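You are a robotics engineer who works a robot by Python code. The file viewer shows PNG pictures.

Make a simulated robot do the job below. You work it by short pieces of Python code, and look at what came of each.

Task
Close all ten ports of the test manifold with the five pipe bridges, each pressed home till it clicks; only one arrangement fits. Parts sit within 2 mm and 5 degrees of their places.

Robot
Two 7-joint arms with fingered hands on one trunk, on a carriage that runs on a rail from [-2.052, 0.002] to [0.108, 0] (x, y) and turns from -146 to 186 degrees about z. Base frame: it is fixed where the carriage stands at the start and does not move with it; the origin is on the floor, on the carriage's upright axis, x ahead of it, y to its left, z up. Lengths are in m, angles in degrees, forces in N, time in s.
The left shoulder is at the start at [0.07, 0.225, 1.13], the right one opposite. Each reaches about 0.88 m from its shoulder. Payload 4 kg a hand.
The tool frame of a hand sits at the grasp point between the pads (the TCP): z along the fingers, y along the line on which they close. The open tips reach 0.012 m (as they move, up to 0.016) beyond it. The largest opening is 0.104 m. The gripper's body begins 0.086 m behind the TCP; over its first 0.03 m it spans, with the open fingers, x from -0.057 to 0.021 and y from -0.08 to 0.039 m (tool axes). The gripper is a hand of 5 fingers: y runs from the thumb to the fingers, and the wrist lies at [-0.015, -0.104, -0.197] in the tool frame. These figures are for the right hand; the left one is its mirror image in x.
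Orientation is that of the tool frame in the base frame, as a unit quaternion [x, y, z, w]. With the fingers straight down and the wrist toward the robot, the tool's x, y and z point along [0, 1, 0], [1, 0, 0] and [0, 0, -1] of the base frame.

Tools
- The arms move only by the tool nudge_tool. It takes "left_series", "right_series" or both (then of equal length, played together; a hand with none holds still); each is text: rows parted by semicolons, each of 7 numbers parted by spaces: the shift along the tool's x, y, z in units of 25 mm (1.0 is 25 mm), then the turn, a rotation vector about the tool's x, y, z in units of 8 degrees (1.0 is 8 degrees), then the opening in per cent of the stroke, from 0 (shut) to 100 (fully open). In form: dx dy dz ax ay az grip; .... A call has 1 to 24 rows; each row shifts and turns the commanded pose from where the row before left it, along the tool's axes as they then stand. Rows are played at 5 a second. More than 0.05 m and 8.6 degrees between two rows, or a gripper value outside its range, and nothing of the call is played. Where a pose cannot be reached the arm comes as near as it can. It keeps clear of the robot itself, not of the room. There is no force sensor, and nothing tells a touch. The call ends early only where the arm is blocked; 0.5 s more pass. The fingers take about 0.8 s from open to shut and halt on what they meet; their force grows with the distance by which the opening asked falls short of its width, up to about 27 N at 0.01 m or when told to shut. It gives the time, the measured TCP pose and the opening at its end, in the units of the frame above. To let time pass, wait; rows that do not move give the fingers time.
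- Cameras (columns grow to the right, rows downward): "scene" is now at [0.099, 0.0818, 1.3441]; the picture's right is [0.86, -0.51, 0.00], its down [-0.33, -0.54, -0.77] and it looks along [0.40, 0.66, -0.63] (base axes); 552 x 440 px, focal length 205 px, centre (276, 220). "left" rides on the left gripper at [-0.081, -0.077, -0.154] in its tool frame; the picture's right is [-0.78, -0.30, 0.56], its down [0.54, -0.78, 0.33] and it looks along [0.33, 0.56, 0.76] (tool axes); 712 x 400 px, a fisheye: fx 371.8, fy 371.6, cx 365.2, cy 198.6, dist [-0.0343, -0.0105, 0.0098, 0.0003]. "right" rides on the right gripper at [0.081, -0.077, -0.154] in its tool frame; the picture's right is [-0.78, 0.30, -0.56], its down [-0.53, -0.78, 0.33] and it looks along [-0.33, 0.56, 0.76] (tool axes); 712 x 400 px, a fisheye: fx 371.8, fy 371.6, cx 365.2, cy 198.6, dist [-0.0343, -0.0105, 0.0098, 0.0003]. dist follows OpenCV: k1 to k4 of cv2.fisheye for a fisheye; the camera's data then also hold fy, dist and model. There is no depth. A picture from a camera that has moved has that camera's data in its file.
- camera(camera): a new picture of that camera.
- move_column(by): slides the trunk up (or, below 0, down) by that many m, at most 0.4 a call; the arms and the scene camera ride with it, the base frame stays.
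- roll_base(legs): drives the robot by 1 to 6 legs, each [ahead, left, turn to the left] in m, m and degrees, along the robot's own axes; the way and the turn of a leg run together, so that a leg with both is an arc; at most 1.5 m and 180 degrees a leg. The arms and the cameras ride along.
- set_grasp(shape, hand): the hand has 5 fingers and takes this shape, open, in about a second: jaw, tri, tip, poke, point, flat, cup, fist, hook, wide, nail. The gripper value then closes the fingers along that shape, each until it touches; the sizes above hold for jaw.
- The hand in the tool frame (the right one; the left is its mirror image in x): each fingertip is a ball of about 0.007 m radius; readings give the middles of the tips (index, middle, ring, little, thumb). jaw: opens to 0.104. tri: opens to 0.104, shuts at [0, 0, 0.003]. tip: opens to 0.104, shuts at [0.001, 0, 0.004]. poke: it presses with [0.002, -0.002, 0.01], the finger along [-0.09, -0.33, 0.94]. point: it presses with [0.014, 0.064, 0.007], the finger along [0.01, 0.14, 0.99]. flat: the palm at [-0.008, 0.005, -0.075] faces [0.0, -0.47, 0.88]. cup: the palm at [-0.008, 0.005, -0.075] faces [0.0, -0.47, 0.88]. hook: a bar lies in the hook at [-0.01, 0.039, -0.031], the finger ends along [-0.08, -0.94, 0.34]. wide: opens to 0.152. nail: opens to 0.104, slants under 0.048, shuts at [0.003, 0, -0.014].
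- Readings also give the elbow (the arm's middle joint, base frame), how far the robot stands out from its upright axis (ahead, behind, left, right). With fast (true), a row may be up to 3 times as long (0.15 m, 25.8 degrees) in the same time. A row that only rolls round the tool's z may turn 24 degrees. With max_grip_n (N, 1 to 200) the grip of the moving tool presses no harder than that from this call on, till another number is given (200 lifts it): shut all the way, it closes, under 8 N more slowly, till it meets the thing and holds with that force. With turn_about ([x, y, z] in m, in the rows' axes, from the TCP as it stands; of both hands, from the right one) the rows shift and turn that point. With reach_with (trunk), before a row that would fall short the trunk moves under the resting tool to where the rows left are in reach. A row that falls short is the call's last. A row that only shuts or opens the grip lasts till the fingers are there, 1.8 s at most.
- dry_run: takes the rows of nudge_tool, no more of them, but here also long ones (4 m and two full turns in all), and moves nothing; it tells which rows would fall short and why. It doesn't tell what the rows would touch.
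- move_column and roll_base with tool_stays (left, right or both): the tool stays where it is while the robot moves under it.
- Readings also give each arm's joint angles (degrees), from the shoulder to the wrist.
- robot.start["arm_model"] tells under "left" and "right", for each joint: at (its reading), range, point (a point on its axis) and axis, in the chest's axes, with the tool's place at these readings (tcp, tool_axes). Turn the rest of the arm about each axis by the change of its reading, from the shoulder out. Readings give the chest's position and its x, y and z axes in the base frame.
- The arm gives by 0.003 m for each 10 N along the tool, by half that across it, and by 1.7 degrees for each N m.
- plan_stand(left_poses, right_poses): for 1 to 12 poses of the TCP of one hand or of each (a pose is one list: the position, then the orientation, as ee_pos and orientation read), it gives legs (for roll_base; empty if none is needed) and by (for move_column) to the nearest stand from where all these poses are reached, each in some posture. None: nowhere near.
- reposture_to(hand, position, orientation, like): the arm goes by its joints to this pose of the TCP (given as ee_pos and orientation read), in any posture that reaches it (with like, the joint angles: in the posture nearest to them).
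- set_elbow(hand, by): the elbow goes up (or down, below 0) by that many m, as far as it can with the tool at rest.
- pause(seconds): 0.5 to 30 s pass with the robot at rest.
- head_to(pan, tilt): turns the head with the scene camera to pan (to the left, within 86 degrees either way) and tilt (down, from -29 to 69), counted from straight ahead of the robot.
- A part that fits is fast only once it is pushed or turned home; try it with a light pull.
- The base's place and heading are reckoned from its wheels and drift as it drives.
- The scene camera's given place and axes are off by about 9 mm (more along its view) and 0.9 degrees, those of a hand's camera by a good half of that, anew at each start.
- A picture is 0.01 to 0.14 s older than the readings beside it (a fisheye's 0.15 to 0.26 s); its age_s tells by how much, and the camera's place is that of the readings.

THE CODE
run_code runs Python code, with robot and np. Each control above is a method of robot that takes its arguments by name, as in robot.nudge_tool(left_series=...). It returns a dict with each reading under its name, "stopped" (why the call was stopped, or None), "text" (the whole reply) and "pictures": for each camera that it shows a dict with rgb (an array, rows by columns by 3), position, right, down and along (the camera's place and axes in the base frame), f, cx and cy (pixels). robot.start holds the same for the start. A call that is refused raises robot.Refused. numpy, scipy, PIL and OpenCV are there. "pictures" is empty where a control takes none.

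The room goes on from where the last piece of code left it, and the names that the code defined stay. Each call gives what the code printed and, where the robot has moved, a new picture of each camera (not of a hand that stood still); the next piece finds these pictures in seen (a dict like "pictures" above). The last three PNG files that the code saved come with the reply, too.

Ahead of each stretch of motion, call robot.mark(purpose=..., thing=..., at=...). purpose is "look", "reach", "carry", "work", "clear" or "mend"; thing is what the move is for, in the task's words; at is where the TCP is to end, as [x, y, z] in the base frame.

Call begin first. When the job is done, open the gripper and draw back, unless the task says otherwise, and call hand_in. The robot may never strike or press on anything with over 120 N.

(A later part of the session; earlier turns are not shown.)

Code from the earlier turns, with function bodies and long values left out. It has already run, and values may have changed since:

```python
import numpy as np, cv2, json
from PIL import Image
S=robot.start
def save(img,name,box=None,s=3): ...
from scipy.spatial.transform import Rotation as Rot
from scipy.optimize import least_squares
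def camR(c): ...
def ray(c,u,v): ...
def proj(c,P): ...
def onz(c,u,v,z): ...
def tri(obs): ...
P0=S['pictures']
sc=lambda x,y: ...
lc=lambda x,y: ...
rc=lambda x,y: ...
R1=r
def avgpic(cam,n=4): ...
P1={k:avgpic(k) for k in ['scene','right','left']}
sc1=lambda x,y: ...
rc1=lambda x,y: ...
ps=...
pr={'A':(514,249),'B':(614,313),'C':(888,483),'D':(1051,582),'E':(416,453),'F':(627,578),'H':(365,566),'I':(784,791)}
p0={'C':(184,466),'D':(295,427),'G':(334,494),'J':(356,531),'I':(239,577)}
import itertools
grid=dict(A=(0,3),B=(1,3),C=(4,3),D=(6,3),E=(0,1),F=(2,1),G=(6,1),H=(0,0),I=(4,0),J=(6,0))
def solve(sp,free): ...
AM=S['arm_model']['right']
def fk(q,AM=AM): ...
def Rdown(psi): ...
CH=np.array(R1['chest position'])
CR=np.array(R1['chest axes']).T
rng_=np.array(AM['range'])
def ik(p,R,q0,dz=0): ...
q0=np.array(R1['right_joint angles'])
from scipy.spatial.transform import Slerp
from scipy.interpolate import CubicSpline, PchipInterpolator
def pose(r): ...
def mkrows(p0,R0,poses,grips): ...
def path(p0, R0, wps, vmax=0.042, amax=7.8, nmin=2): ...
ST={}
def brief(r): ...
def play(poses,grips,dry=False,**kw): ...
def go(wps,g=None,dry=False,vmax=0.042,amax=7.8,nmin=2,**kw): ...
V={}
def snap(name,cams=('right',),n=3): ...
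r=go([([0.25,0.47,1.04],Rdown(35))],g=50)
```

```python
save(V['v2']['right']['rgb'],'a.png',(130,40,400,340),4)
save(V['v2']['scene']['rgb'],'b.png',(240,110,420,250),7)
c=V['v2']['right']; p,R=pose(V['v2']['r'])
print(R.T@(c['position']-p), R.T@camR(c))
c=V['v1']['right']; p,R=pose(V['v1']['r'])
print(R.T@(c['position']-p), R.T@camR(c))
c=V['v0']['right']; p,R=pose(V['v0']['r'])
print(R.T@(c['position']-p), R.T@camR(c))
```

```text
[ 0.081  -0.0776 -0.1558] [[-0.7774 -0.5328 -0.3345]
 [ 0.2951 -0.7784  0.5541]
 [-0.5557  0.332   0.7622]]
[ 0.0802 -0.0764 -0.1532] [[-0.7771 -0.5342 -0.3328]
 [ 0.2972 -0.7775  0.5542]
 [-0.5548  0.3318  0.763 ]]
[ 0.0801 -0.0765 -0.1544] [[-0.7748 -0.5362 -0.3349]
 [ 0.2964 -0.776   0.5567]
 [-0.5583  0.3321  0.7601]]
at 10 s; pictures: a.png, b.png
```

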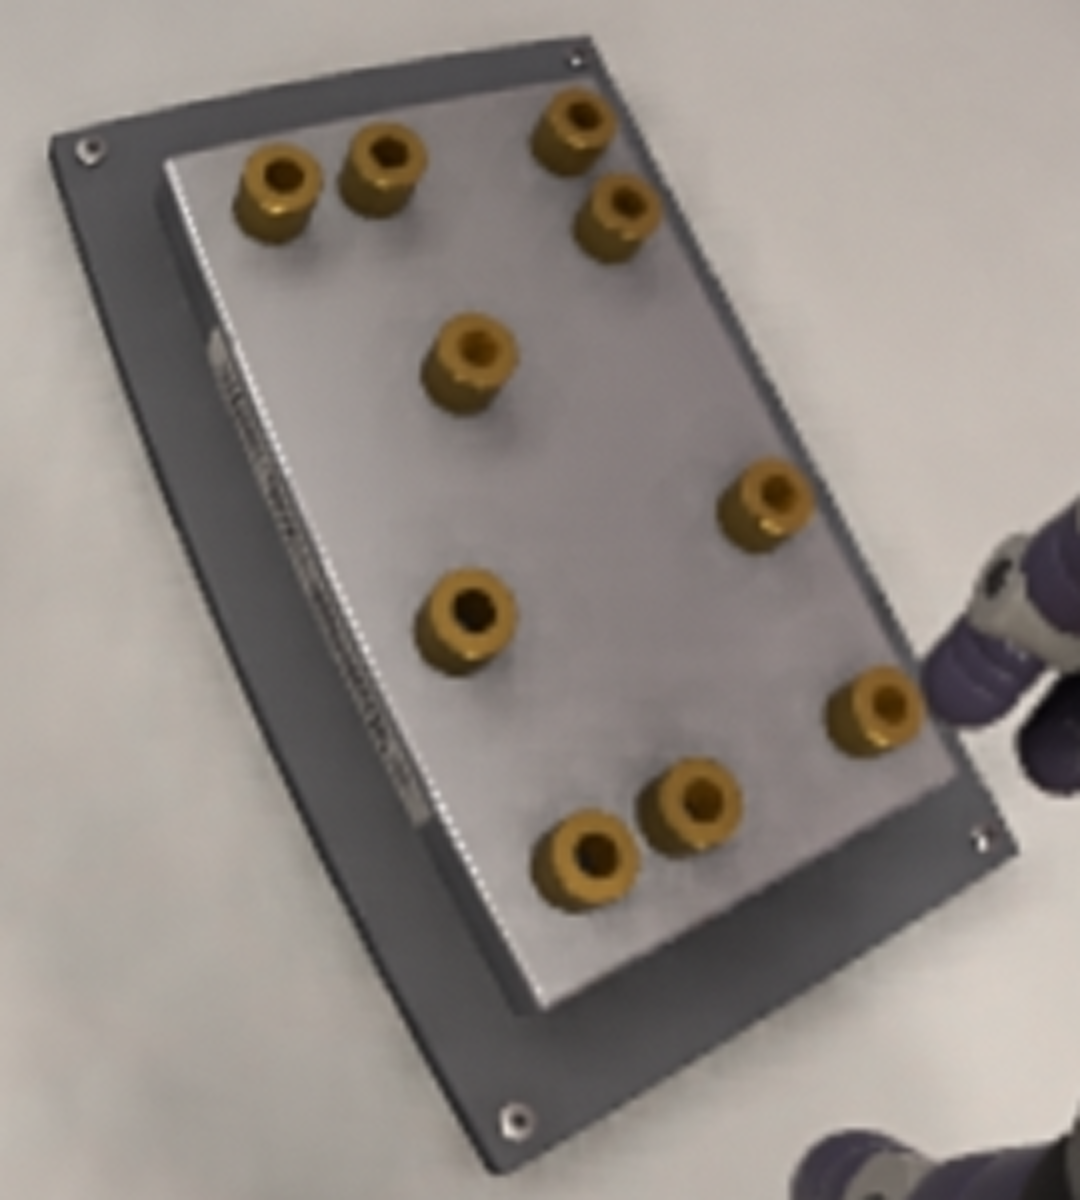

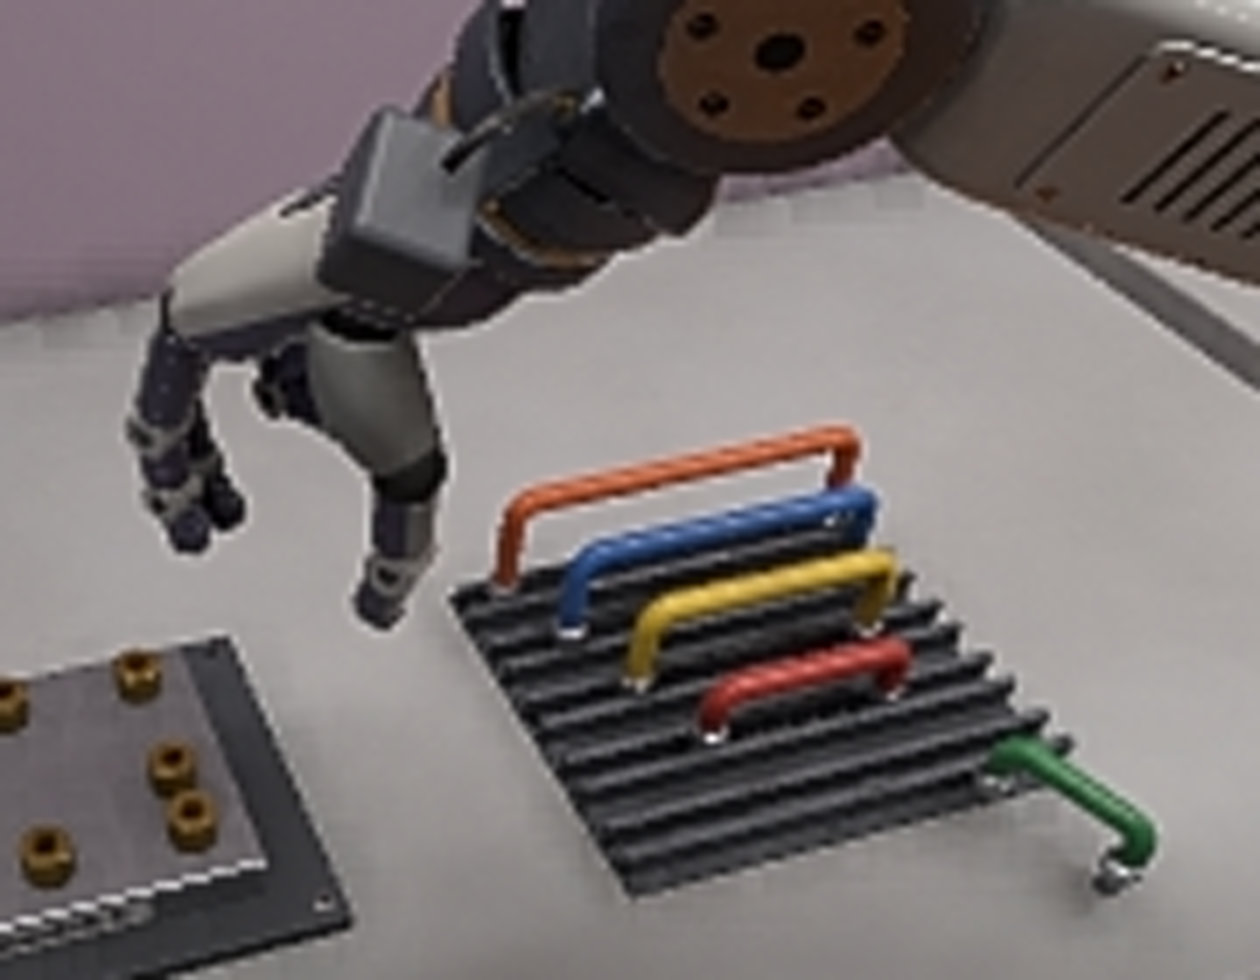

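```python
from scipy.ndimage import map_coordinates, gaussian_filter, gaussian_filter1d
def edge_search(ch,uv,nrm,rng=3.0,sign=1,step=0.1):
    t=np.arange(-rng-1,rng+1+1e-6,step)
    X=uv[:,0:1]+nrm[:,0:1]*t; Y=uv[:,1:2]+nrm[:,1:2]*t
    prof=map_coordinates(ch,[Y,X],order=3,mode='nearest')
    g=gaussian_filter1d(prof,0.4/step,axis=1,order=1)/step
    g=np.abs(g) if sign==0 else g*sign
    g[:,np.abs(t)>rng]=-1e9
    i=g.argmax(1); ok=(np.abs(t[i])<rng-0.15)&(uv[:,0]>3)&(uv[:,1]>3)&(uv[:,0]<ch.shape[1]-4)&(uv[:,1]<ch.shape[0]-4)
    return t[i],g[np.arange(len(i)),i],ok
def circ(C,r,n=36):
    a=np.linspace(0,2*np.pi,n,endpoint=False); return np.array(C)+r*np.c_[np.cos(a),np.sin(a),0*a]
def nrm2(uv):
    t=np.roll(uv,-1,0)-np.roll(uv,1,0); n=np.c_[t[:,1],-t[:,0]]; n/=np.linalg.norm(n,axis=1)[:,None]
    return n*np.sign(np.sum(n*(uv-uv.mean(0))))
def fit_hole(c,u,v,z=0.894,r0=0.005):
    ch=c['rgb'][...,0].astype(float); C=onz(c,u,v,z); r=r0
    for it in range(4):
        uv=proj(c,circ(C,r)); n=nrm2(uv); t,g,ok=edge_search(ch,uv,n,rng=2.0,sign=1)
        if ok.sum()<10: return None
        tg=uv+n*t[:,None]
        f=lambda x:(np.sum((proj(c,circ([x[0],x[1],z],x[2]))-tg)*n,1))[ok]
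        s=least_squares(f,[C[0],C[1],r],loss='soft_l1',f_scale=0.3,x_scale=1e-3); C=np.array([s.x[0],s.x[1],z]); r=s.x[2]
    return proj(c,C)[0],r,np.std(s.fun),C
pv2={'H':(283,176),'E':(389,155),'A':(583,117),'B':(628,202),'F':(478,347),'C':(777,493),'I':(474,609),'D':(889,705),'G':(701,800),'J':(597,856)}
OBS={'v1':{},'v2':{}}
for k,(x,y) in pv2.items():
    o=fit_hole(V['v2']['right'],130+(x+.5)/4-.5,40+(y+.5)/4-.5); OBS['v2'][k]=o[0]; print(k,o)
for k,xy in pr.items():
    o=fit_hole(*rc1(*xy)); OBS['v1'][k]=o[0]; print(k,o)
def gridpts(m,keys):
    a=m[3]; pitch=m[4] if len(m)>4 else 0.03
    g=np.array([grid[k] for k in keys],float)-[3,1.5]
    return np.c_[m[0]+pitch*(np.cos(a)*g[:,0]-np.sin(a)*g[:,1]),m[1]+pitch*(np.sin(a)*g[:,0]+np.cos(a)*g[:,1]),m[2]+0*g[:,0]]
for v in OBS:
    ks=list(OBS[v]); uv=np.array([OBS[v][k] for k in ks])
    s=least_squares(lambda m:(proj(V[v]['right'],gridpts(m,ks))-uv).ravel(),[.13,.54,.894,0],x_scale=1e-3)
    print(v,s.x,s.fun.round(2))
```

```text
H (array([200.5285,  83.5732]), np.float64(0.00532253460995998), np.float64(0.16060256012007743), array([0.0373, 0.4959, 0.894 ]))
E (array([226.9481,  77.6916]), np.float64(0.005122378140548607), np.float64(0.1544529496960017), array([0.0369, 0.5264, 0.894 ]))
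A (array([275.5595,  68.6043]), np.float64(0.005046674391162896), np.float64(0.15481729743479059), array([0.0366, 0.5878, 0.894 ]))
B (array([286.686 ,  90.3162]), np.float64(0.0050678896995420015), np.float64(0.18327058129350263), array([0.0672, 0.5879, 0.894 ]))
F (array([249.0298, 126.677 ]), np.float64(0.005099491827040851), np.float64(0.18384907463830336), array([0.0982, 0.5264, 0.894 ]))
C (array([324.0743, 162.9876]), np.float64(0.005022687147934187), np.float64(0.31653201185387786), array([0.1589, 0.5875, 0.894 ]))
I (array([248.1797, 192.1962]), np.float64(0.0052104019404640755), np.float64(0.15801687028617425), array([0.1596, 0.4961, 0.894 ]))
D (array([352.0713, 215.7937]), np.float64(0.005099011117153387), np.float64(0.21483011571981653), array([0.2204, 0.5877, 0.894 ]))
G (array([305.3806, 239.7378]), np.float64(0.005241924032768654), np.float64(0.20138684820688907), array([0.2206, 0.5266, 0.894 ]))
J (array([278.6974, 253.3872]), np.float64(0.005151919554829295), np.float64(0.19598755485120337), array([0.2207, 0.496 , 0.894 ]))
A (array([302.3737, 209.2125]), np.float64(0.004886380125461051), np.float64(0.1772782540319997), array([0.04  , 0.5874, 0.894 ]))
B (array([322.168 , 221.8079]), np.float64(0.005145985879895532), np.float64(0.22009986726392705), array([0.0703, 0.5876, 0.894 ]))
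C (array([377.4836, 256.2115]), np.float64(0.005062214827586681), np.float64(0.16913420458328535), array([0.1613, 0.5882, 0.894 ]))
D (array([410.0272, 276.0603]), np.float64(0.004623542158783968), np.float64(0.291686794352795), array([0.222 , 0.5884, 0.894 ]))
E (array([282.957, 250.432]), np.float64(0.004936156379650795), np.float64(0.18395672428211102), array([0.0402, 0.5268, 0.894 ]))
F (array([325.234 , 275.0911]), np.float64(0.004897494641279961), np.float64(0.1697616584751931), array([0.101 , 0.5269, 0.894 ]))
H (array([272.8804, 272.9747]), np.float64(0.004985616840068465), np.float64(0.1821689986401556), array([0.0406, 0.4963, 0.894 ]))
I (array([356.6805, 317.786 ]), np.float64(0.004875688745206592), np.float64(0.17270287862300734), array([0.1614, 0.4969, 0.894 ]))
v1 [0.1291 0.5404 0.8983 0.0052] [-0.05  0.02 -0.04  0.05 -0.07  0.11 -0.03  0.04  0.03  0.06 -0.03 -0.1  -0.08 -0.15  0.28 -0.  ]
v2 [0.1307 0.5382 0.8998 0.0016] [-0.17 -0.17 -0.02  0.03 -0.09  0.24 -0.12  0.19  0.06 -0.07  0.3   0.2  -0.17 -0.12  0.15 -0.04  0.01 -0.04  0.03 -0.13]
at 10 s; pictures: none, as the robot has not moved
```

```python
r=go([([0.50,0.415,1.01],Rdown(97)),([0.568,0.403,0.96],Rdown(112.4))],g=40)
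snap('v3',('right','scene'))
save(V['v3']['right']['rgb'],'a.png',(240,140,520,400),4)
```

```text
t 12.4 stopped None pos [0.568  0.4017 0.9599] err mm [ 0.  -1.3 -0.1] rot err [ 0.    0.41 -0.07] psi 112.33 w 0.0421
  q [73.4, 82.0, -67.0, 85.9, 124.0, -106.4, -101.4] elbow [0.6616, 0.137, 1.1206] chest [0.1019, -0.0005, 1.132]
  tips [[0.0086, 0.0281, 0.0045], [-0.0087, 0.0278, 0.0035], [-0.0246, -0.0068, -0.0547], [-0.0372, -0.0089, -0.0617], [-0.0004, -0.0283, 0.0024]]
at 12 s; pictures: scene, right, a.png
```

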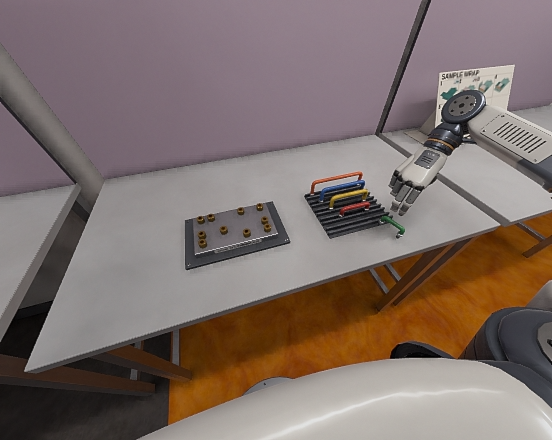

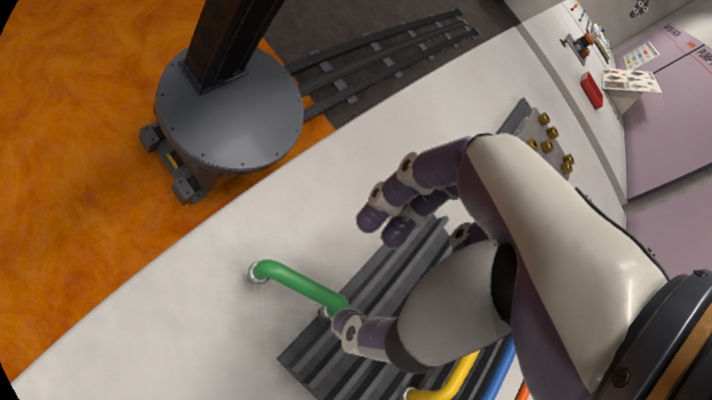

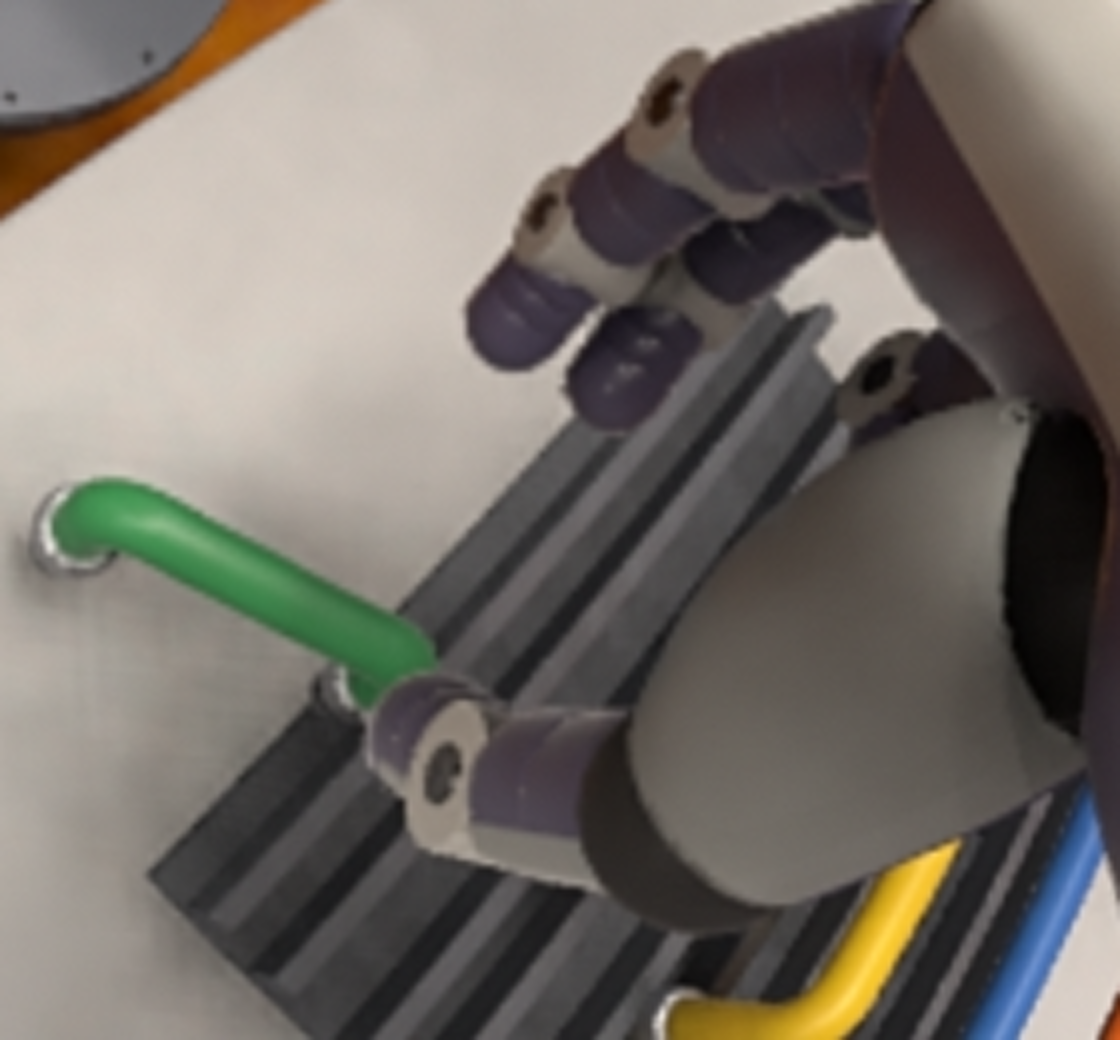

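```python
# nominal mount (tool frame) from readings at rest
Ms=[]
for v in ['v0','v1']:
    c=V[v]['right']; p,R=pose(V[v]['r']); Ms.append((R.T@(c['position']-p),R.T@camR(c)))
a=np.array([-0.081,0.077,0.154]) 
MT=np.array([0.081,-0.077,-0.154]); MR=Rot.from_matrix(np.array([m[1] for m in Ms])).mean().as_matrix()
print(MR)
def toolpose(c):
    R=Rot.from_matrix(camR(c)@MR.T).as_matrix(); return np.array(c['position'])-R@MT,R
for v in ['v1','v2','v3']:
    c=V[v]['right']; p,R=toolpose(c); p2,R2=pose(V[v]['r'])
    print(v,p,(p-p2)*1000,np.degrees(Rot.from_matrix(R@R2.T).as_rotvec()))
    print(proj(c,p+np.array(V[v]['r']['right_fingertips'])@R.T)[[0,1,4]])
def draw(c,pts,name,box,s=5,cols=None):
    a=cv2.resize(c['rgb'][box[1]:box[3],box[0]:box[2]],None,fx=s,fy=s,interpolation=cv2.INTER_CUBIC).copy()
    for i,uv in enumerate(pts):
        col=(cols or [(255,0,255),(0,255,255),(255,255,0),(0,0,255)]*5)[i]
        for u,v in uv: cv2.circle(a,(int(round(((u-box[0]+.5)*s-.5)*8)),int(round(((v-box[1]+.5)*s-.5)*8))),10,col,-1,cv2.LINE_AA,3)
    if name: Image.fromarray(a).save(name)
    return a
def sphere_sil(c,C,r,n=36):
    d=C-c['position']; d/=np.linalg.norm(d); a=np.cross(d,[0.1,0.2,1]); a/=np.linalg.norm(a); b=np.cross(d,a); t=np.linspace(0,2*np.pi,n,endpoint=False)
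    return proj(c,C+r*(np.outer(np.cos(t),a)+np.outer(np.sin(t),b)))
c=V['v3']['right']; p,R=toolpose(c)
draw(c,[sphere_sil(c,p+R@np.array(V['v3']['r']['right_fingertips'][i]),0.007) for i in (0,1,4)],'a.png',(310,180,440,360),6)
save(V['v3']['right']['rgb'],'b.png',(500,95,590,185),10)
```

```text
[[-0.776  -0.5352 -0.3338]
 [ 0.2968 -0.7768  0.5555]
 [-0.5566  0.332   0.7616]]
v1 [0.0225 0.4447 1.1343] [ 0.5225  0.3084 -1.0364] [-0.0815  0.1011 -0.0302]
[[383.2342 177.1876]
 [403.8687 191.9168]
 [324.3749 374.0597]]
v2 [0.2504 0.468  1.04  ] [ 0.5919 -0.7265  1.6568] [-0.0611  0.0264 -0.1507]
[[366.9658 207.5826]
 [388.8882 225.2988]
 [340.5086 327.6725]]
v3 [0.568  0.3997 0.9593] [ 0.0441 -1.9757 -0.5988] [-0.0937 -0.0358  0.0506]
[[363.654  216.364 ]
 [388.4047 232.1715]
 [345.7645 317.3681]]
at 12 s; pictures: a.png, b.png
```

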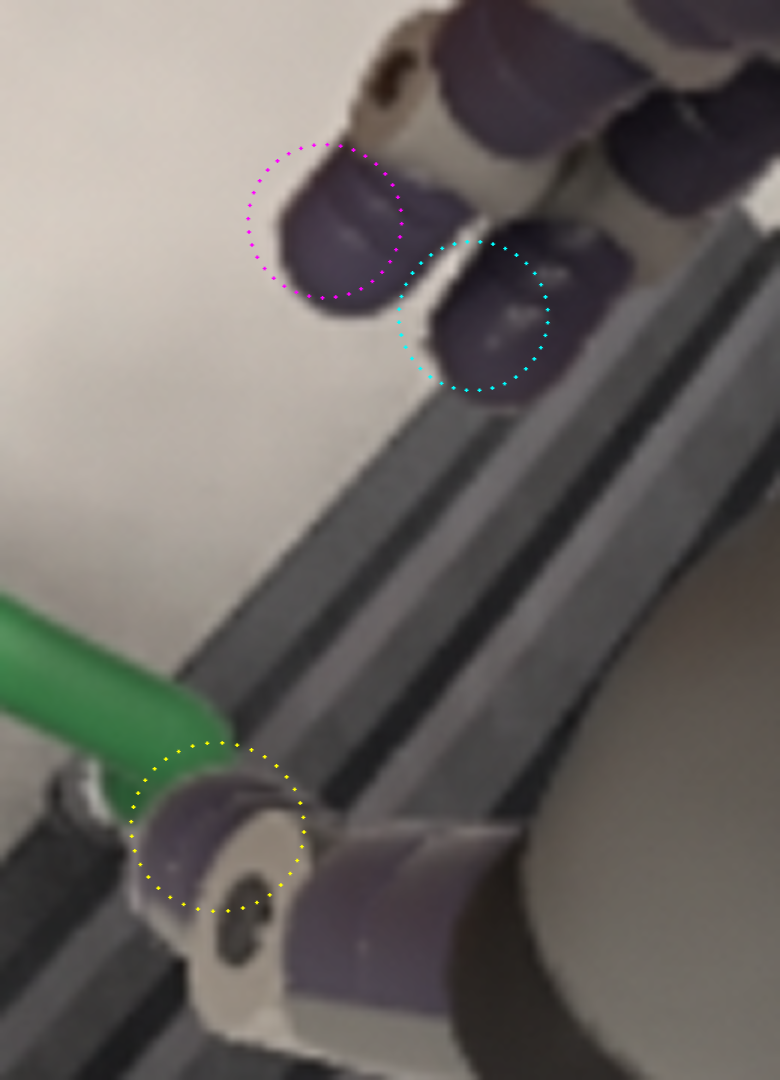

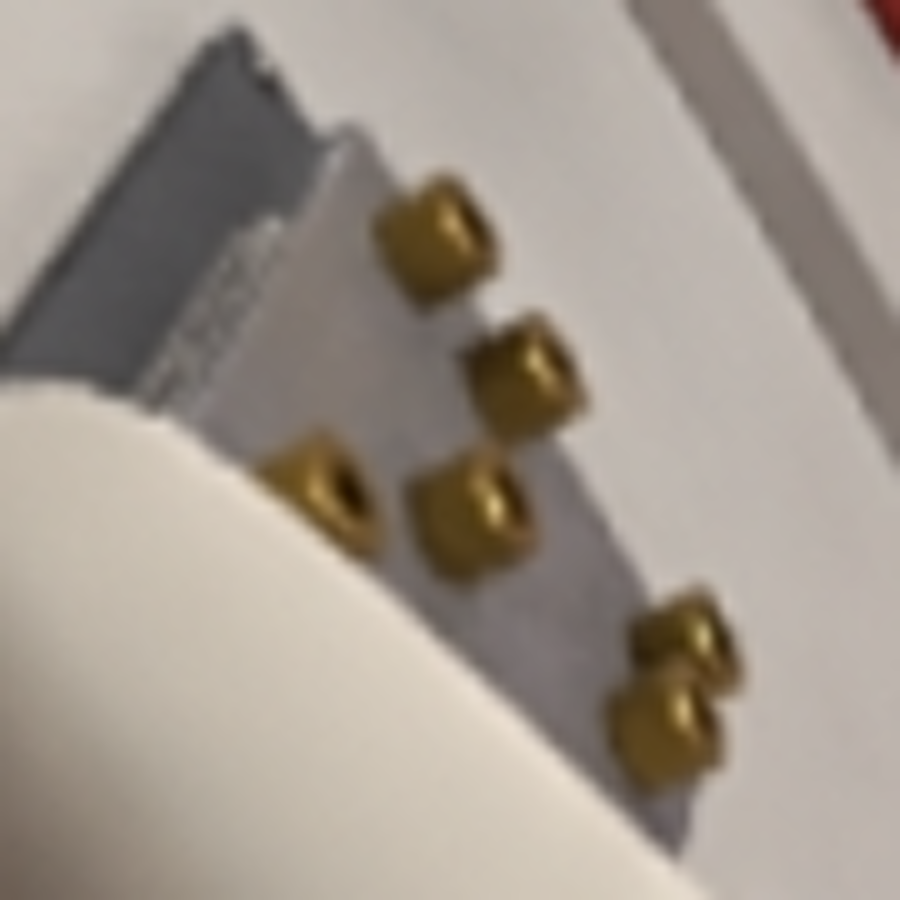

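```python
for i in range(3):
    c=robot.camera(camera='right')['pictures']['right']; print(toolpose(c)[0],c['position'],c['along'],c['age_s'])
r=robot.pause(seconds=0.5); brief(r)
c=robot.camera(camera='right')['pictures']['right']; print(toolpose(c)[0],c['position'],c['along'])
print(r['text'])
```

```text
[0.568  0.3997 0.9593] [0.6711 0.3544 1.1127] [-0.6457  0.0959 -0.7575] 0.22
[0.568  0.3997 0.9593] [0.6711 0.3544 1.1127] [-0.6457  0.0959 -0.7575] 0.22
[0.568  0.3997 0.9593] [0.6711 0.3544 1.1127] [-0.6457  0.0959 -0.7575] 0.22
t 12.9 stopped None pos [0.5677 0.4021 0.9598] err mm [-0.3 -0.9 -0.2] rot err [-0.19  0.13  0.03] psi 112.43 w 0.0419
  q [73.5, 81.8, -67.0, 86.0, 123.8, -106.5, -101.2] elbow [0.6597, 0.1373, 1.1225] chest [0.1019, -0.0004, 1.132]
  tips [[0.0086, 0.0281, 0.0045], [-0.0087, 0.0278, 0.0035], [-0.0246, -0.0068, -0.0547], [-0.0372, -0.0089, -0.0617], [-0.0004, -0.0283, 0.0024]]
[0.5686 0.4    0.9594] [0.6711 0.3551 1.1133] [-0.6427  0.0936 -0.7603]
t: 12.9
left_ee_pos: [-0.3822, 0.4068, 1.1528]
left_orientation: [-0.001, 1.0, 0.0, 0.0]
left_width: 0.1038
left_shape: jaw
left_fingertips: [[-0.0059, 0.0577, 0.0032], [0.0109, 0.0592, 0.0042], [0.0282, 0.0605, 0.0001], [0.043, 0.0575, -0.019], [0.0003, -0.0588, 0.0022]]
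left_joint angles: [-10.1, 86.9, 54.6, 108.4, 90.4, -97.8, 16.0]
left_elbow: [-0.467, 0.0802, 1.1285]
right_ee_pos: [0.5677, 0.4021, 0.9598]
right_orientation: [0.831, -0.556, 0.0, 0.002]
right_width: 0.0419
right_shape: tri
right_fingertips: [[0.0086, 0.0281, 0.0045], [-0.0087, 0.0278, 0.0035], [-0.0246, -0.0068, -0.0547], [-0.0372, -0.0089, -0.0617], [-0.0004, -0.0283, 0.0024]]
right_joint angles: [73.5, 81.8, -67.0, 86.0, 123.8, -106.5, -101.2]
right_elbow: [0.6597, 0.1373, 1.1225]
trunk travel left (down, up): [-0.625, 0.315]
robot x, y, heading: [0.0992, 0.0005, 90.2]
stands out: [0.503, 0.228, 2.374, 0.625]
chest position: [0.1019, -0.0004, 1.132]
chest axes: [[-0.0022, 1.0, 0.0001], [-1.0, -0.0022, 0.0], [0.0, -0.0001, 1.0]]
head pan, tilt: [-18.0, 48.0]
at 13 s; pictures: scene
```

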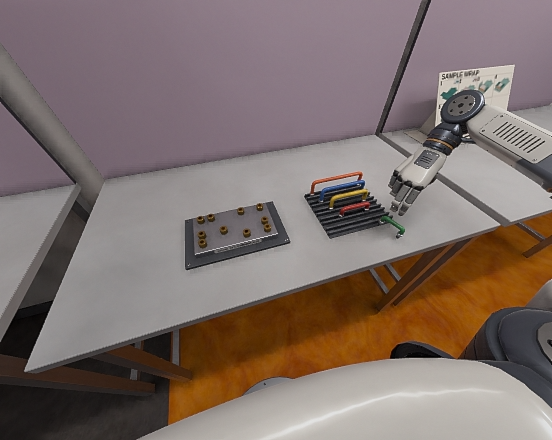

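```python
SPAN=dict(green=.06,red=.09,yellow=.12,blue=.15,orange=.18)
def chan(rgb,col):
    a=rgb.astype(float);r_,g_,b_=a[...,0],a[...,1],a[...,2]
    return dict(green=g_-r_,red=r_-g_,yellow=(r_+g_)/2-b_,blue=b_-r_,orange=r_-b_,brass=(r_+g_)/2-b_)[col]
def center(span,h,b,z0=0.003,nl=5,nb=5,ns=14):
    # tube centre line in the bridge frame: origin = middle of the bar's axis, x along the bar, z up; h = leg length shown
    P=[];T=[]
    for z in np.linspace(-h+z0,-b,nl,endpoint=False): P.append([-span/2,0,z]);T.append([0,0,1])
    for a in np.linspace(0,np.pi/2,nb,endpoint=False): P.append([-span/2+b-b*np.cos(a),0,-b+b*np.sin(a)]);T.append([np.sin(a),0,np.cos(a)])
    for x in np.linspace(-span/2+b,0,ns//2,endpoint=False): P.append([x,0,0]);T.append([1,0,0])
    P=np.array(P);T=np.array(T,float)
    return np.r_[P,[[0,0,0]],(P*[-1,1,1])[::-1]],np.r_[T,[[1,0,0]],(T*[1,1,-1])[::-1]]
def bR(x): return Rot.from_euler('ZYX',[x[3],x[4],x[5]]).as_matrix()
def tube_sil(c,x,span,h,b,rt,**kw):
    P,T=center(span,h,b,**kw);R=bR(x);P=P@R.T+x[:3];T=T@R.T
    d=P-c['position'];N=np.cross(T,d);N/=np.linalg.norm(N,axis=1)[:,None]
    uv=proj(c,np.r_[P+rt*N,P-rt*N]); return uv,P,T,N
def tube_edges(c,x,span,h,b,rt,col,rng=3,thr=12,mask=None,**kw):
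    uv,P,T,N=tube_sil(c,x,span,h,b,rt,**kw)
    c0=proj(c,P);tt=proj(c,P+1e-4*T)-c0;tt/=np.linalg.norm(tt,axis=1)[:,None];tt=np.r_[tt,tt];cc=np.r_[c0,c0]
    n=np.c_[tt[:,1],-tt[:,0]];n*=np.sign(np.sum(n*(uv-cc),1))[:,None]
    ch=chan(c['rgb'],col); t,g,ok=edge_search(ch,uv,n,rng=rng,sign=-1)
    # leave out points hidden by the tube itself
    Pd,_=center(span,h,b,z0=0,nl=20,nb=20,ns=80);Pd=Pd@bR(x).T+x[:3];ud=proj(c,Pd);rp=rt*c['f']/np.linalg.norm(Pd-c['position'],axis=1)
    dd=np.linalg.norm((uv+n*1.0)[:,None]-ud[None],axis=2)-rp[None]; ok&=dd.min(1)>0.2
    ok&=g>thr
    tg=uv+n*t[:,None]
    if mask is not None:
        for o in (-2,0,2.5): ok&=map_coordinates(mask.astype(float),(tg+o*n).T[::-1],order=0,mode='nearest')<.5
    return tg,n,ok
def polymask(polys,shape=(400,712)):
    m=np.zeros(shape,np.uint8)
    for p in polys: cv2.fillPoly(m,[np.array(p,np.int32)],1)
    return m>0
def corr(c,m,dv=None):
    # m: mount error in camera axes (t, rotvec); dv: pose error about the TCP in base axes
    R=camR(c);p=np.array(c['position'])+R@m[:3];R=R@Rot.from_rotvec(m[3:]).as_matrix()
    if dv is not None:
        o=c.get('pivot',c['position']);Q=Rot.from_rotvec(dv[3:]).as_matrix();p=Q@(p-o)+o+dv[:3];R=Q@R
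    d=dict(c);d['position']=p;d['right'],d['down'],d['along']=R.T;return d
BR=dict(green=np.array([.568,.403,.889,np.radians(112.4),0,0]),red=np.array([.498,.489,.895,0,0,0]),yellow=np.array([.498,.53,.91,0,0,0]),blue=np.array([.498,.571,.915,0,0,0]),orange=np.array([.498,.612,.93,0,0,0]))
print('red',tri([sc(757,375),lc(598,620)]),tri([sc(862,333),lc(488,392),rc(150,288)]))
print('yellow',tri([sc(693,324),lc(487,728)]),tri([sc(838,273),lc(348,405),rc(105,152)]))
print('blue',tri([sc(633,293),lc(385,830)]),tri([sc(820,232),lc(230,432),rc(78,55)]))
print('orange',tri([sc(798,190),lc(120,452)]),tri([sc(573,328),lc(358,930)]),tri([sc(801,238),lc(183,470)]))
print('green',tri([sc(958,388),lc(637,247),rc(325,362)]),tri([sc(1055,433),lc(735,118),rc(503,410)]))
```

```text
red (array([0.4569, 0.4895, 0.8966]), [array([-1.,  0.]), array([ 0.4, -2.9])]) (array([0.5416, 0.4925, 0.89  ]), [array([-0.3,  0.2]), array([ 0., -1.]), array([-0.3, -0.4])])
yellow (array([0.4387, 0.5277, 0.9153]), [array([-0.9, -0. ]), array([ 0.5, -2.6])]) (array([0.556 , 0.5331, 0.905 ]), [array([ 0., -0.]), array([-0.1, -0.1]), array([-0.1,  0.1])])
blue (array([0.424 , 0.5671, 0.9182]), [array([-0.7, -0.1]), array([ 0.5, -2. ])]) (array([0.5723, 0.5736, 0.9068]), [array([-0.5, -0. ]), array([-0. , -1.5]), array([0. , 0.3])])
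orange (array([0.5846, 0.6118, 0.914 ]), [array([-0.4,  0.1]), array([ 0.1, -1.1])]) (array([0.4081, 0.609 , 0.8709]), [array([-0.6, -0.1]), array([ 0.5, -1.5])]) (array([0.589 , 0.6094, 0.8756]), [array([-0.7,  0.1]), array([ 0.2, -2. ])])
green (array([0.5577, 0.428 , 0.8873]), [array([-0.2,  0.1]), array([-0.1, -0.9]), array([-0.2, -0. ])]) (array([0.5811, 0.3772, 0.8813]), [array([-0.6,  0.2]), array([-0. , -1.4]), array([ 0.1, -0.2])])
at 13 s; pictures: none, as the robot has not moved
```

```python
for k,z in dict(red=.895,yellow=.912,blue=.914,orange=.916).items(): BR[k][2]=z
BR['green'][2]=.887; BR['green'][4]=-0.08; BR['orange'][1]=.610; BR['blue'][1]=.570
HH=dict(green=.02,red=.02,yellow=.038,blue=.038,orange=.038)
SH=dict(b=0.010,rt=0.006)
def hand_cam(v):
    c=dict(V[v]['right']); p,R=toolpose(c); p2,R2=pose(V[v]['r'])
    pm=(p+p2)/2; Rm=Rot.from_matrix([R,R2]).mean().as_matrix()
    c['position']=pm+Rm@MT; c['right'],c['down'],c['along']=(Rm@MR).T; c['pivot']=pm; c['Rtool']=Rm; return c
CAM={}
for v in ['v0','v1','v2','v3']: CAM[v,'right']=hand_cam(v)
for v,k in [('v0','left'),('v0','scene'),('v1','left'),('v2','scene'),('v3','scene')]: CAM[v,k]=dict(V[v][k])
MASK={('v3','right'):polymask([[(330,310),(360,305),(400,315),(420,270),(500,235),(712,235),(712,400),(520,400),(512,335),(480,350),(430,375),(395,370),(335,352)]]),
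      ('v0','left'):polymask([[(340,310),(385,342),(405,348),(402,360),(424,372),(424,400),(300,400)]])}
PORTOBS={('v1','right'):OBS['v1'],('v2','right'):OBS['v2']}
PORTOBS['v3','right']={k:np.array([500+(x+.5)/10-.5,95+(y+.5)/10-.5]) for k,(x,y) in dict(H=(474,224),E=(561,368),F=(514,503),I=(346,491),A=(718,640),B=(700,716)).items()}
PORTOBS['v1','left']={k:np.array([600+(x+.5)/7-.5,(y+.5)/7-.5]) for k,(x,y) in dict(A=(418,186),B=(495,127),E=(623,364),H=(728,464)).items()}
PORTOBS['v2','scene']={k:np.array(sc1(*xy)[1:]) for k,xy in ps.items()}
PORTOBS['v0','scene']={k:np.array(sc(*xy)[1:]) for k,xy in p0.items()}
PSIG={('v1','right'):.2,('v2','right'):.2}
# fingertip balls in the hand camera
def fit_tip(v,i,u0,angs):
    c=V[v]['right'];ch=c['rgb'].astype(float).mean(2);a=np.radians(np.linspace(*angs,24));n=np.c_[np.cos(a),np.sin(a)];x=np.r_[u0,12.5]
    for it in range(4):
        uv=x[:2]+x[2]*n;t,g,ok=edge_search(ch,uv,n,rng=3,sign=1);tg=uv+n*t[:,None]
        s=least_squares(lambda y:np.r_[(np.linalg.norm(tg-y[:2],axis=1)-y[2])[ok],(y[2]-12.3)*.3],x,loss='soft_l1',f_scale=.3);x=s.x
    return x
TIP=[]
for v,i,u0,an in [('v3',0,(369,219),(50,210)),('v1',0,(388.5,179.5),(70,230)),('v3',1,(394,235),(120,210))]:
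    x=fit_tip(v,i,u0,an);print(v,i,x);TIP.append((np.array(V[v]['r']['right_fingertips'][i]),x[:2]))
CT=dict(V['v3']['right']);CT['position']=MT;CT['right'],CT['down'],CT['along']=MR.T
BOBS=[(('v0','right'),['green','red','yellow']),(('v0','left'),list(SPAN)),(('v0','scene'),list(SPAN)),(('v2','scene'),list(SPAN)),(('v3','right'),['green','yellow','blue'])]
X=dict(m_right=np.zeros(6),m_left=np.zeros(6),m_scene=np.zeros(6),base=np.zeros(3),man=np.array([.13,.539,.899,0.002]),shape=np.array([.010,.006]))
for k in CAM: X['dv',k]=np.zeros(6)
for k in BR: X['b',k]=BR[k].copy()
def getcam(X,k):
    c=corr(CAM[k],X['m_'+k[1]],X['dv',k])
    if k[0]=='v0':
        c['pivot']=np.zeros(3); b=X['base']; c=corr(c,np.zeros(6),np.array([b[0],b[1],0,0,0,b[2]]))
    return c
def BA(X,iters=3,rng=(4,2.5,2)):
    keys=list(X);sz=[len(X[k]) for k in keys];un=lambda x:dict(zip(keys,np.split(x,np.cumsum(sz)[:-1])))
    for it in range(iters):
        E=[]
        for k,cols in BOBS:
            c=getcam(X,k)
            for col in cols:
                E.append((k,col)+tube_edges(c,X['b',col],SPAN[col],HH[col],*X['shape'],col,rng=rng[it] if k[1]!='scene' else 2,thr=6,mask=MASK.get(k)))
        def f(x):
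            Y=un(x);cs={k:getcam(Y,k) for k in CAM};o=[]
            for k,ob in PORTOBS.items():
                o.append((proj(cs[k],gridpts(Y['man'],list(ob)))-np.array(list(ob.values()))).ravel()/PSIG.get(k,.4))
            for k,col,tg,n,ok in E:
                uv=tube_sil(cs[k],Y['b',col],SPAN[col],HH[col],*Y['shape'])[0]
                e=np.sum((uv-tg)*n,1)[ok]/.6; o.append(np.sign(e)*np.sqrt(2*(np.sqrt(1+e*e)-1)))
            ct=corr(CT,Y['m_right'])
            for P,uv in TIP:o.append((proj(ct,P)[0]-uv)/1.2)
            for k in ['right','left']:o.append(Y['m_'+k]/np.r_[[.003]*3,[.006]*3])
            o.append(Y['m_scene']/np.r_[.005,.005,.008,[.01]*3]);o.append(Y['base']/[.003,.003,.006])
            for k in CAM:o.append(Y['dv',k]/np.r_[[.0007]*3,[.002]*3])
            for col in BR:o.append(Y['b',col][4:]/([.2,.2] if col=='green' else [.005,.05]))
            return np.concatenate(o)
        s=least_squares(f,np.concatenate([X[k] for k in keys]),x_scale=1e-3,method='lm');X=un(s.x);print('cost',s.cost,len(s.fun))
    sd=un(np.sqrt(np.diag(np.linalg.inv(s.jac.T@s.jac))))
    return X,sd,E
X,sd,E=BA(X)
for k in X: print(k,(X[k]*1000).round(1),'+-',(sd[k]*1000).round(1))
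def show(k,box,s,name):
    c=getcam(X,k); return draw(c,[tube_sil(c,X['b',col],SPAN[col],HH[col],*X['shape'])[0] for col in SPAN],name,box,s)
show(('v3','right'),(230,240,540,400),4,'a.png');show(('v0','left'),(330,130,560,380),4,'b.png');_=show(('v0','right'),(0,0,130,120),8,'c.png')
```

```text
v3 0 [368.3841 219.9285  12.5361]
v1 0 [388.2605 179.071   12.014 ]
v3 1 [392.1553 235.3624  11.3347]
cost 115.99694803866377 1241
cost 126.4211872677069 1282
cost 124.09747361344783 1279
m_right [-2.4 -3.1  3.1 -8.6  0.8  3.5] +- [0.5 0.6 1.1 1.9 1.8 2. ]
m_left [ 0.8 -1.3 -1.9  4.6  1.6  6.5] +- [1.9 1.9 1.4 3.8 3.4 2.7]
m_scene [ 5.5  4.7 -2.6  6.5 -8.4 -0. ] +- [2.3 2.4 1.6 3.8 3.7 2.3]
base [ 0.1  0.4 -0.5] +- [1.5 1.4 2.4]
man [128.8 539.8 894.7  -3. ] +- [0.6 0.7 1.1 2.5]
shape [10.9  5.5] +- [0.4 0. ]
('dv', ('v0', 'right')) [ 0.   0.1  0.3  0.9 -0.1  0.8] +- [0.7 0.7 0.7 1.7 1.9 1.8]
('dv', ('v1', 'right')) [ 0.3 -0.3 -0.4 -1.3  0.2 -1.1] +- [0.6 0.6 0.6 1.7 1.7 1.5]
('dv', ('v2', 'right')) [-0.  -0.  -0.1 -0.1 -0.7 -0.1] +- [0.5 0.5 0.6 1.7 1.6 1.5]
('dv', ('v3', 'right')) [-0.3  0.5  0.2  0.5  1.4 -1. ] +- [0.6 0.6 0.6 1.9 1.6 1.6]
('dv', ('v0', 'left')) [-0.1 -0.2  0.2 -0.6 -0.3 -1.1] +- [0.7 0.7 0.7 1.8 1.8 1.8]
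('dv', ('v0', 'scene')) [ 0.   0.1 -0.   0.3  0.1  0.1] +- [0.7 0.7 0.6 1.6 1.6 1.7]
('dv', ('v1', 'left')) [-0.1  0.  -0.1 -0.2  0.7  0.2] +- [0.7 0.7 0.7 1.8 1.8 1.9]
('dv', ('v2', 'scene')) [ 0.1 -0.2 -0.   0.1  0.   0.2] +- [0.7 0.7 0.6 1.6 1.6 1.7]
('dv', ('v3', 'scene')) [0. 0. 0. 0. 0. 0.] +- [0.7 0.7 0.7 2.  2.  2. ]
('b', 'green') [ 568.3  399.5  891.  1953.7  -65.1  -16.1] +- [ 0.6  0.7  1.   4.3  9.8 30.5]
('b', 'red') [498.8 488.7 897.5  -2.2   0.2  51.5] +- [ 0.8  0.7  1.1  4.2  4.7 21.1]
('b', 'yellow') [498.9 528.8 913.1  -3.5   1.5   3.7] +- [ 0.6  0.7  1.   3.9  4.2 13.6]
('b', 'blue') [498.5 569.1 916.4   0.1  -0.7 -34.4] +- [ 0.8  0.8  1.1  4.2  4.2 21.8]
('b', 'orange') [499.1 609.4 920.4   0.8   2.9 -33.5] +- [ 0.9  1.   1.4  4.8  4.2 24.6]
at 13 s; pictures: a.png, b.png, c.png
```

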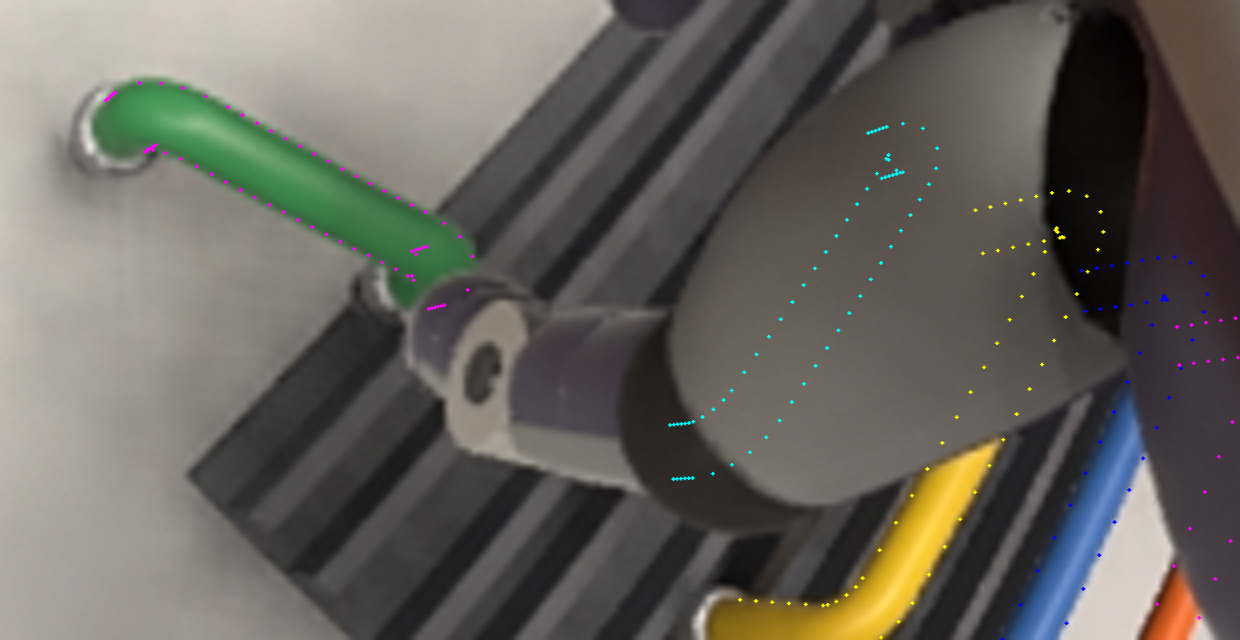

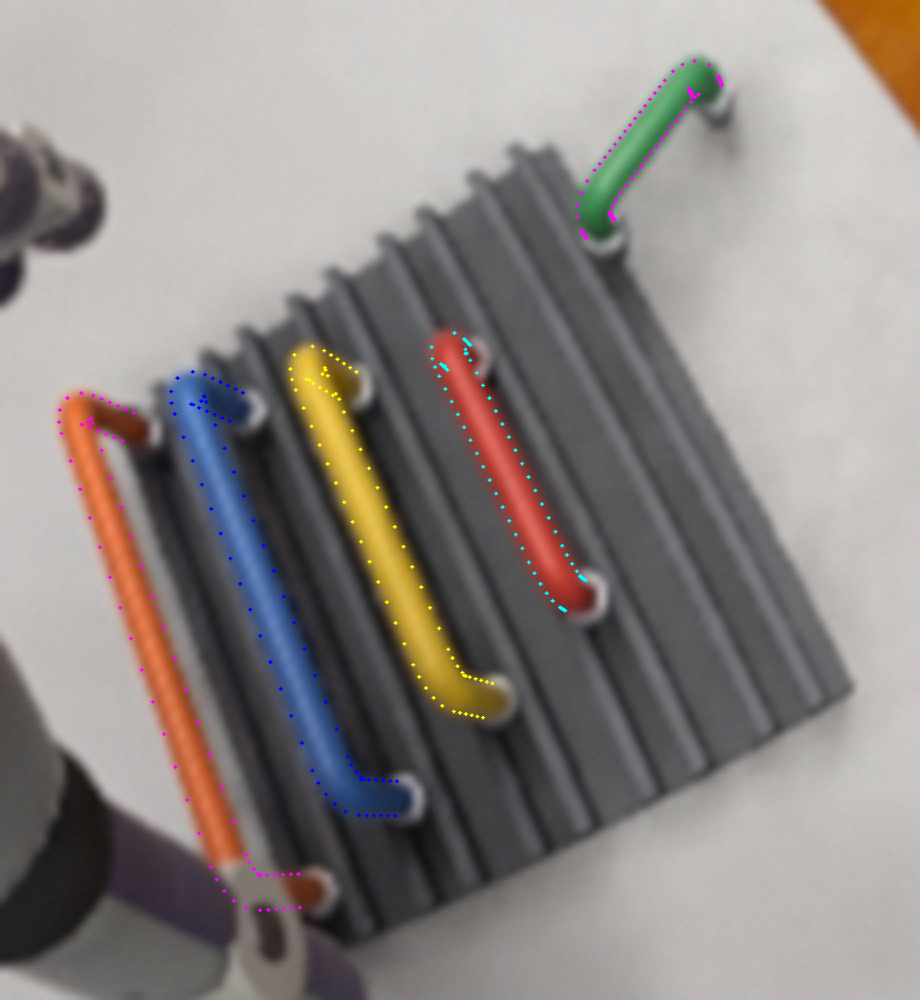

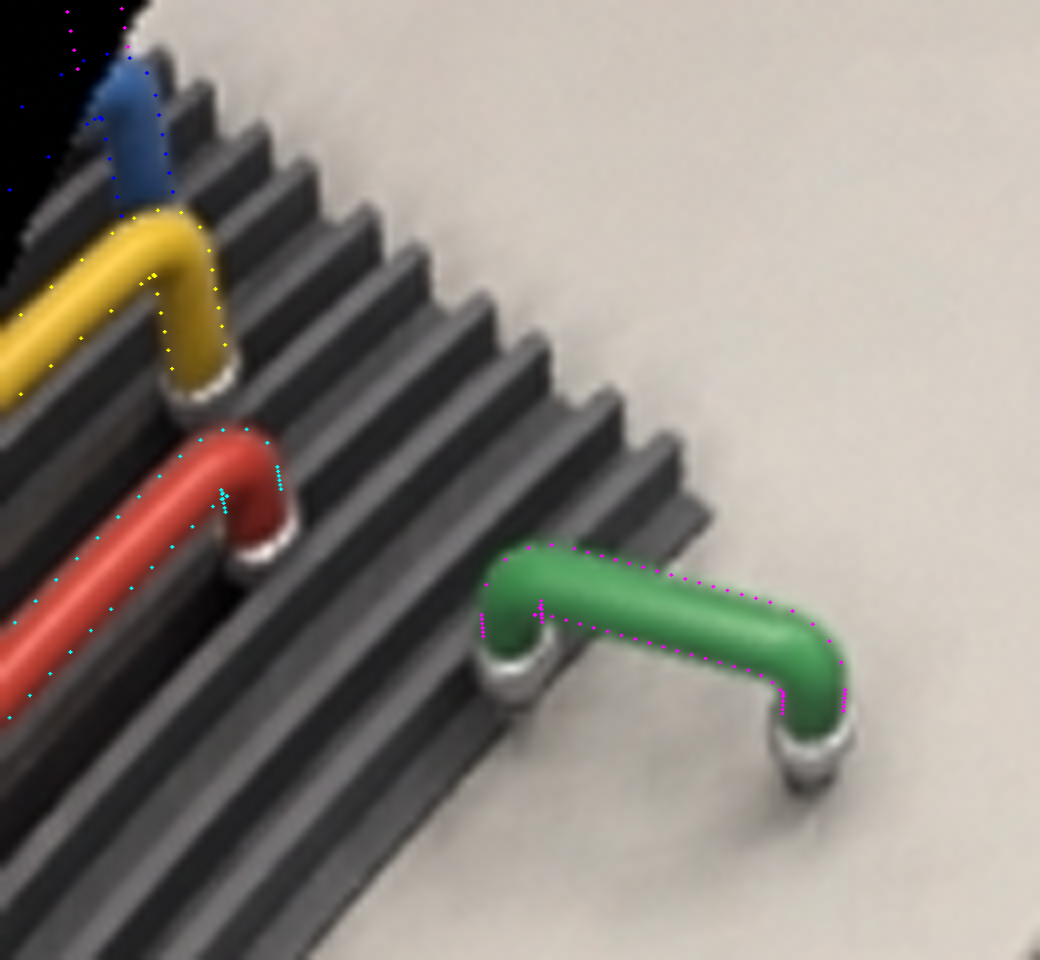

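```python
FL=np.diag([-1.,1,-1])
xg=X['b','green'].copy(); xg[5]=0
Rg=bR(xg)@FL; pg=xg[:3]-Rg[:,2]*0.0035+np.array([0,0.001,0])
robot.mark(purpose="reach",thing="green pipe bridge",at=pg.tolist())
r=go([(pg-Rg[:,2]*0.03,Rg),(pg,Rg)],g=24,vmax=0.022)
snap('v4',('right',))
CAM['v4','right']=hand_cam('v4'); X['dv',('v4','right')]=np.zeros(6)
_=show(('v4','right'),(250,170,480,350),5,'a.png')
print(toolpose(V['v4']['right'])[0])
```

```text
t 14.1 stopped None pos [0.5689 0.3991 0.8936] err mm [ 0.5 -1.2 -0.9] rot err [-0.11  0.08  0.18] psi 112.11 w 0.0252
  q [65.6, 84.3, -70.2, 87.7, 123.9, -94.9, -110.1] elbow [0.6637, 0.1214, 1.1143] chest [0.1019, -0.0005, 1.132]
  tips [[0.0079, 0.0153, 0.0036], [-0.0087, 0.0179, 0.0024], [-0.0254, -0.0069, -0.057], [-0.0356, -0.0085, -0.0623], [0.0012, -0.0116, 0.0008]]
[0.5682 0.3996 0.8948]
at 15 s; pictures: scene, right, a.png
```

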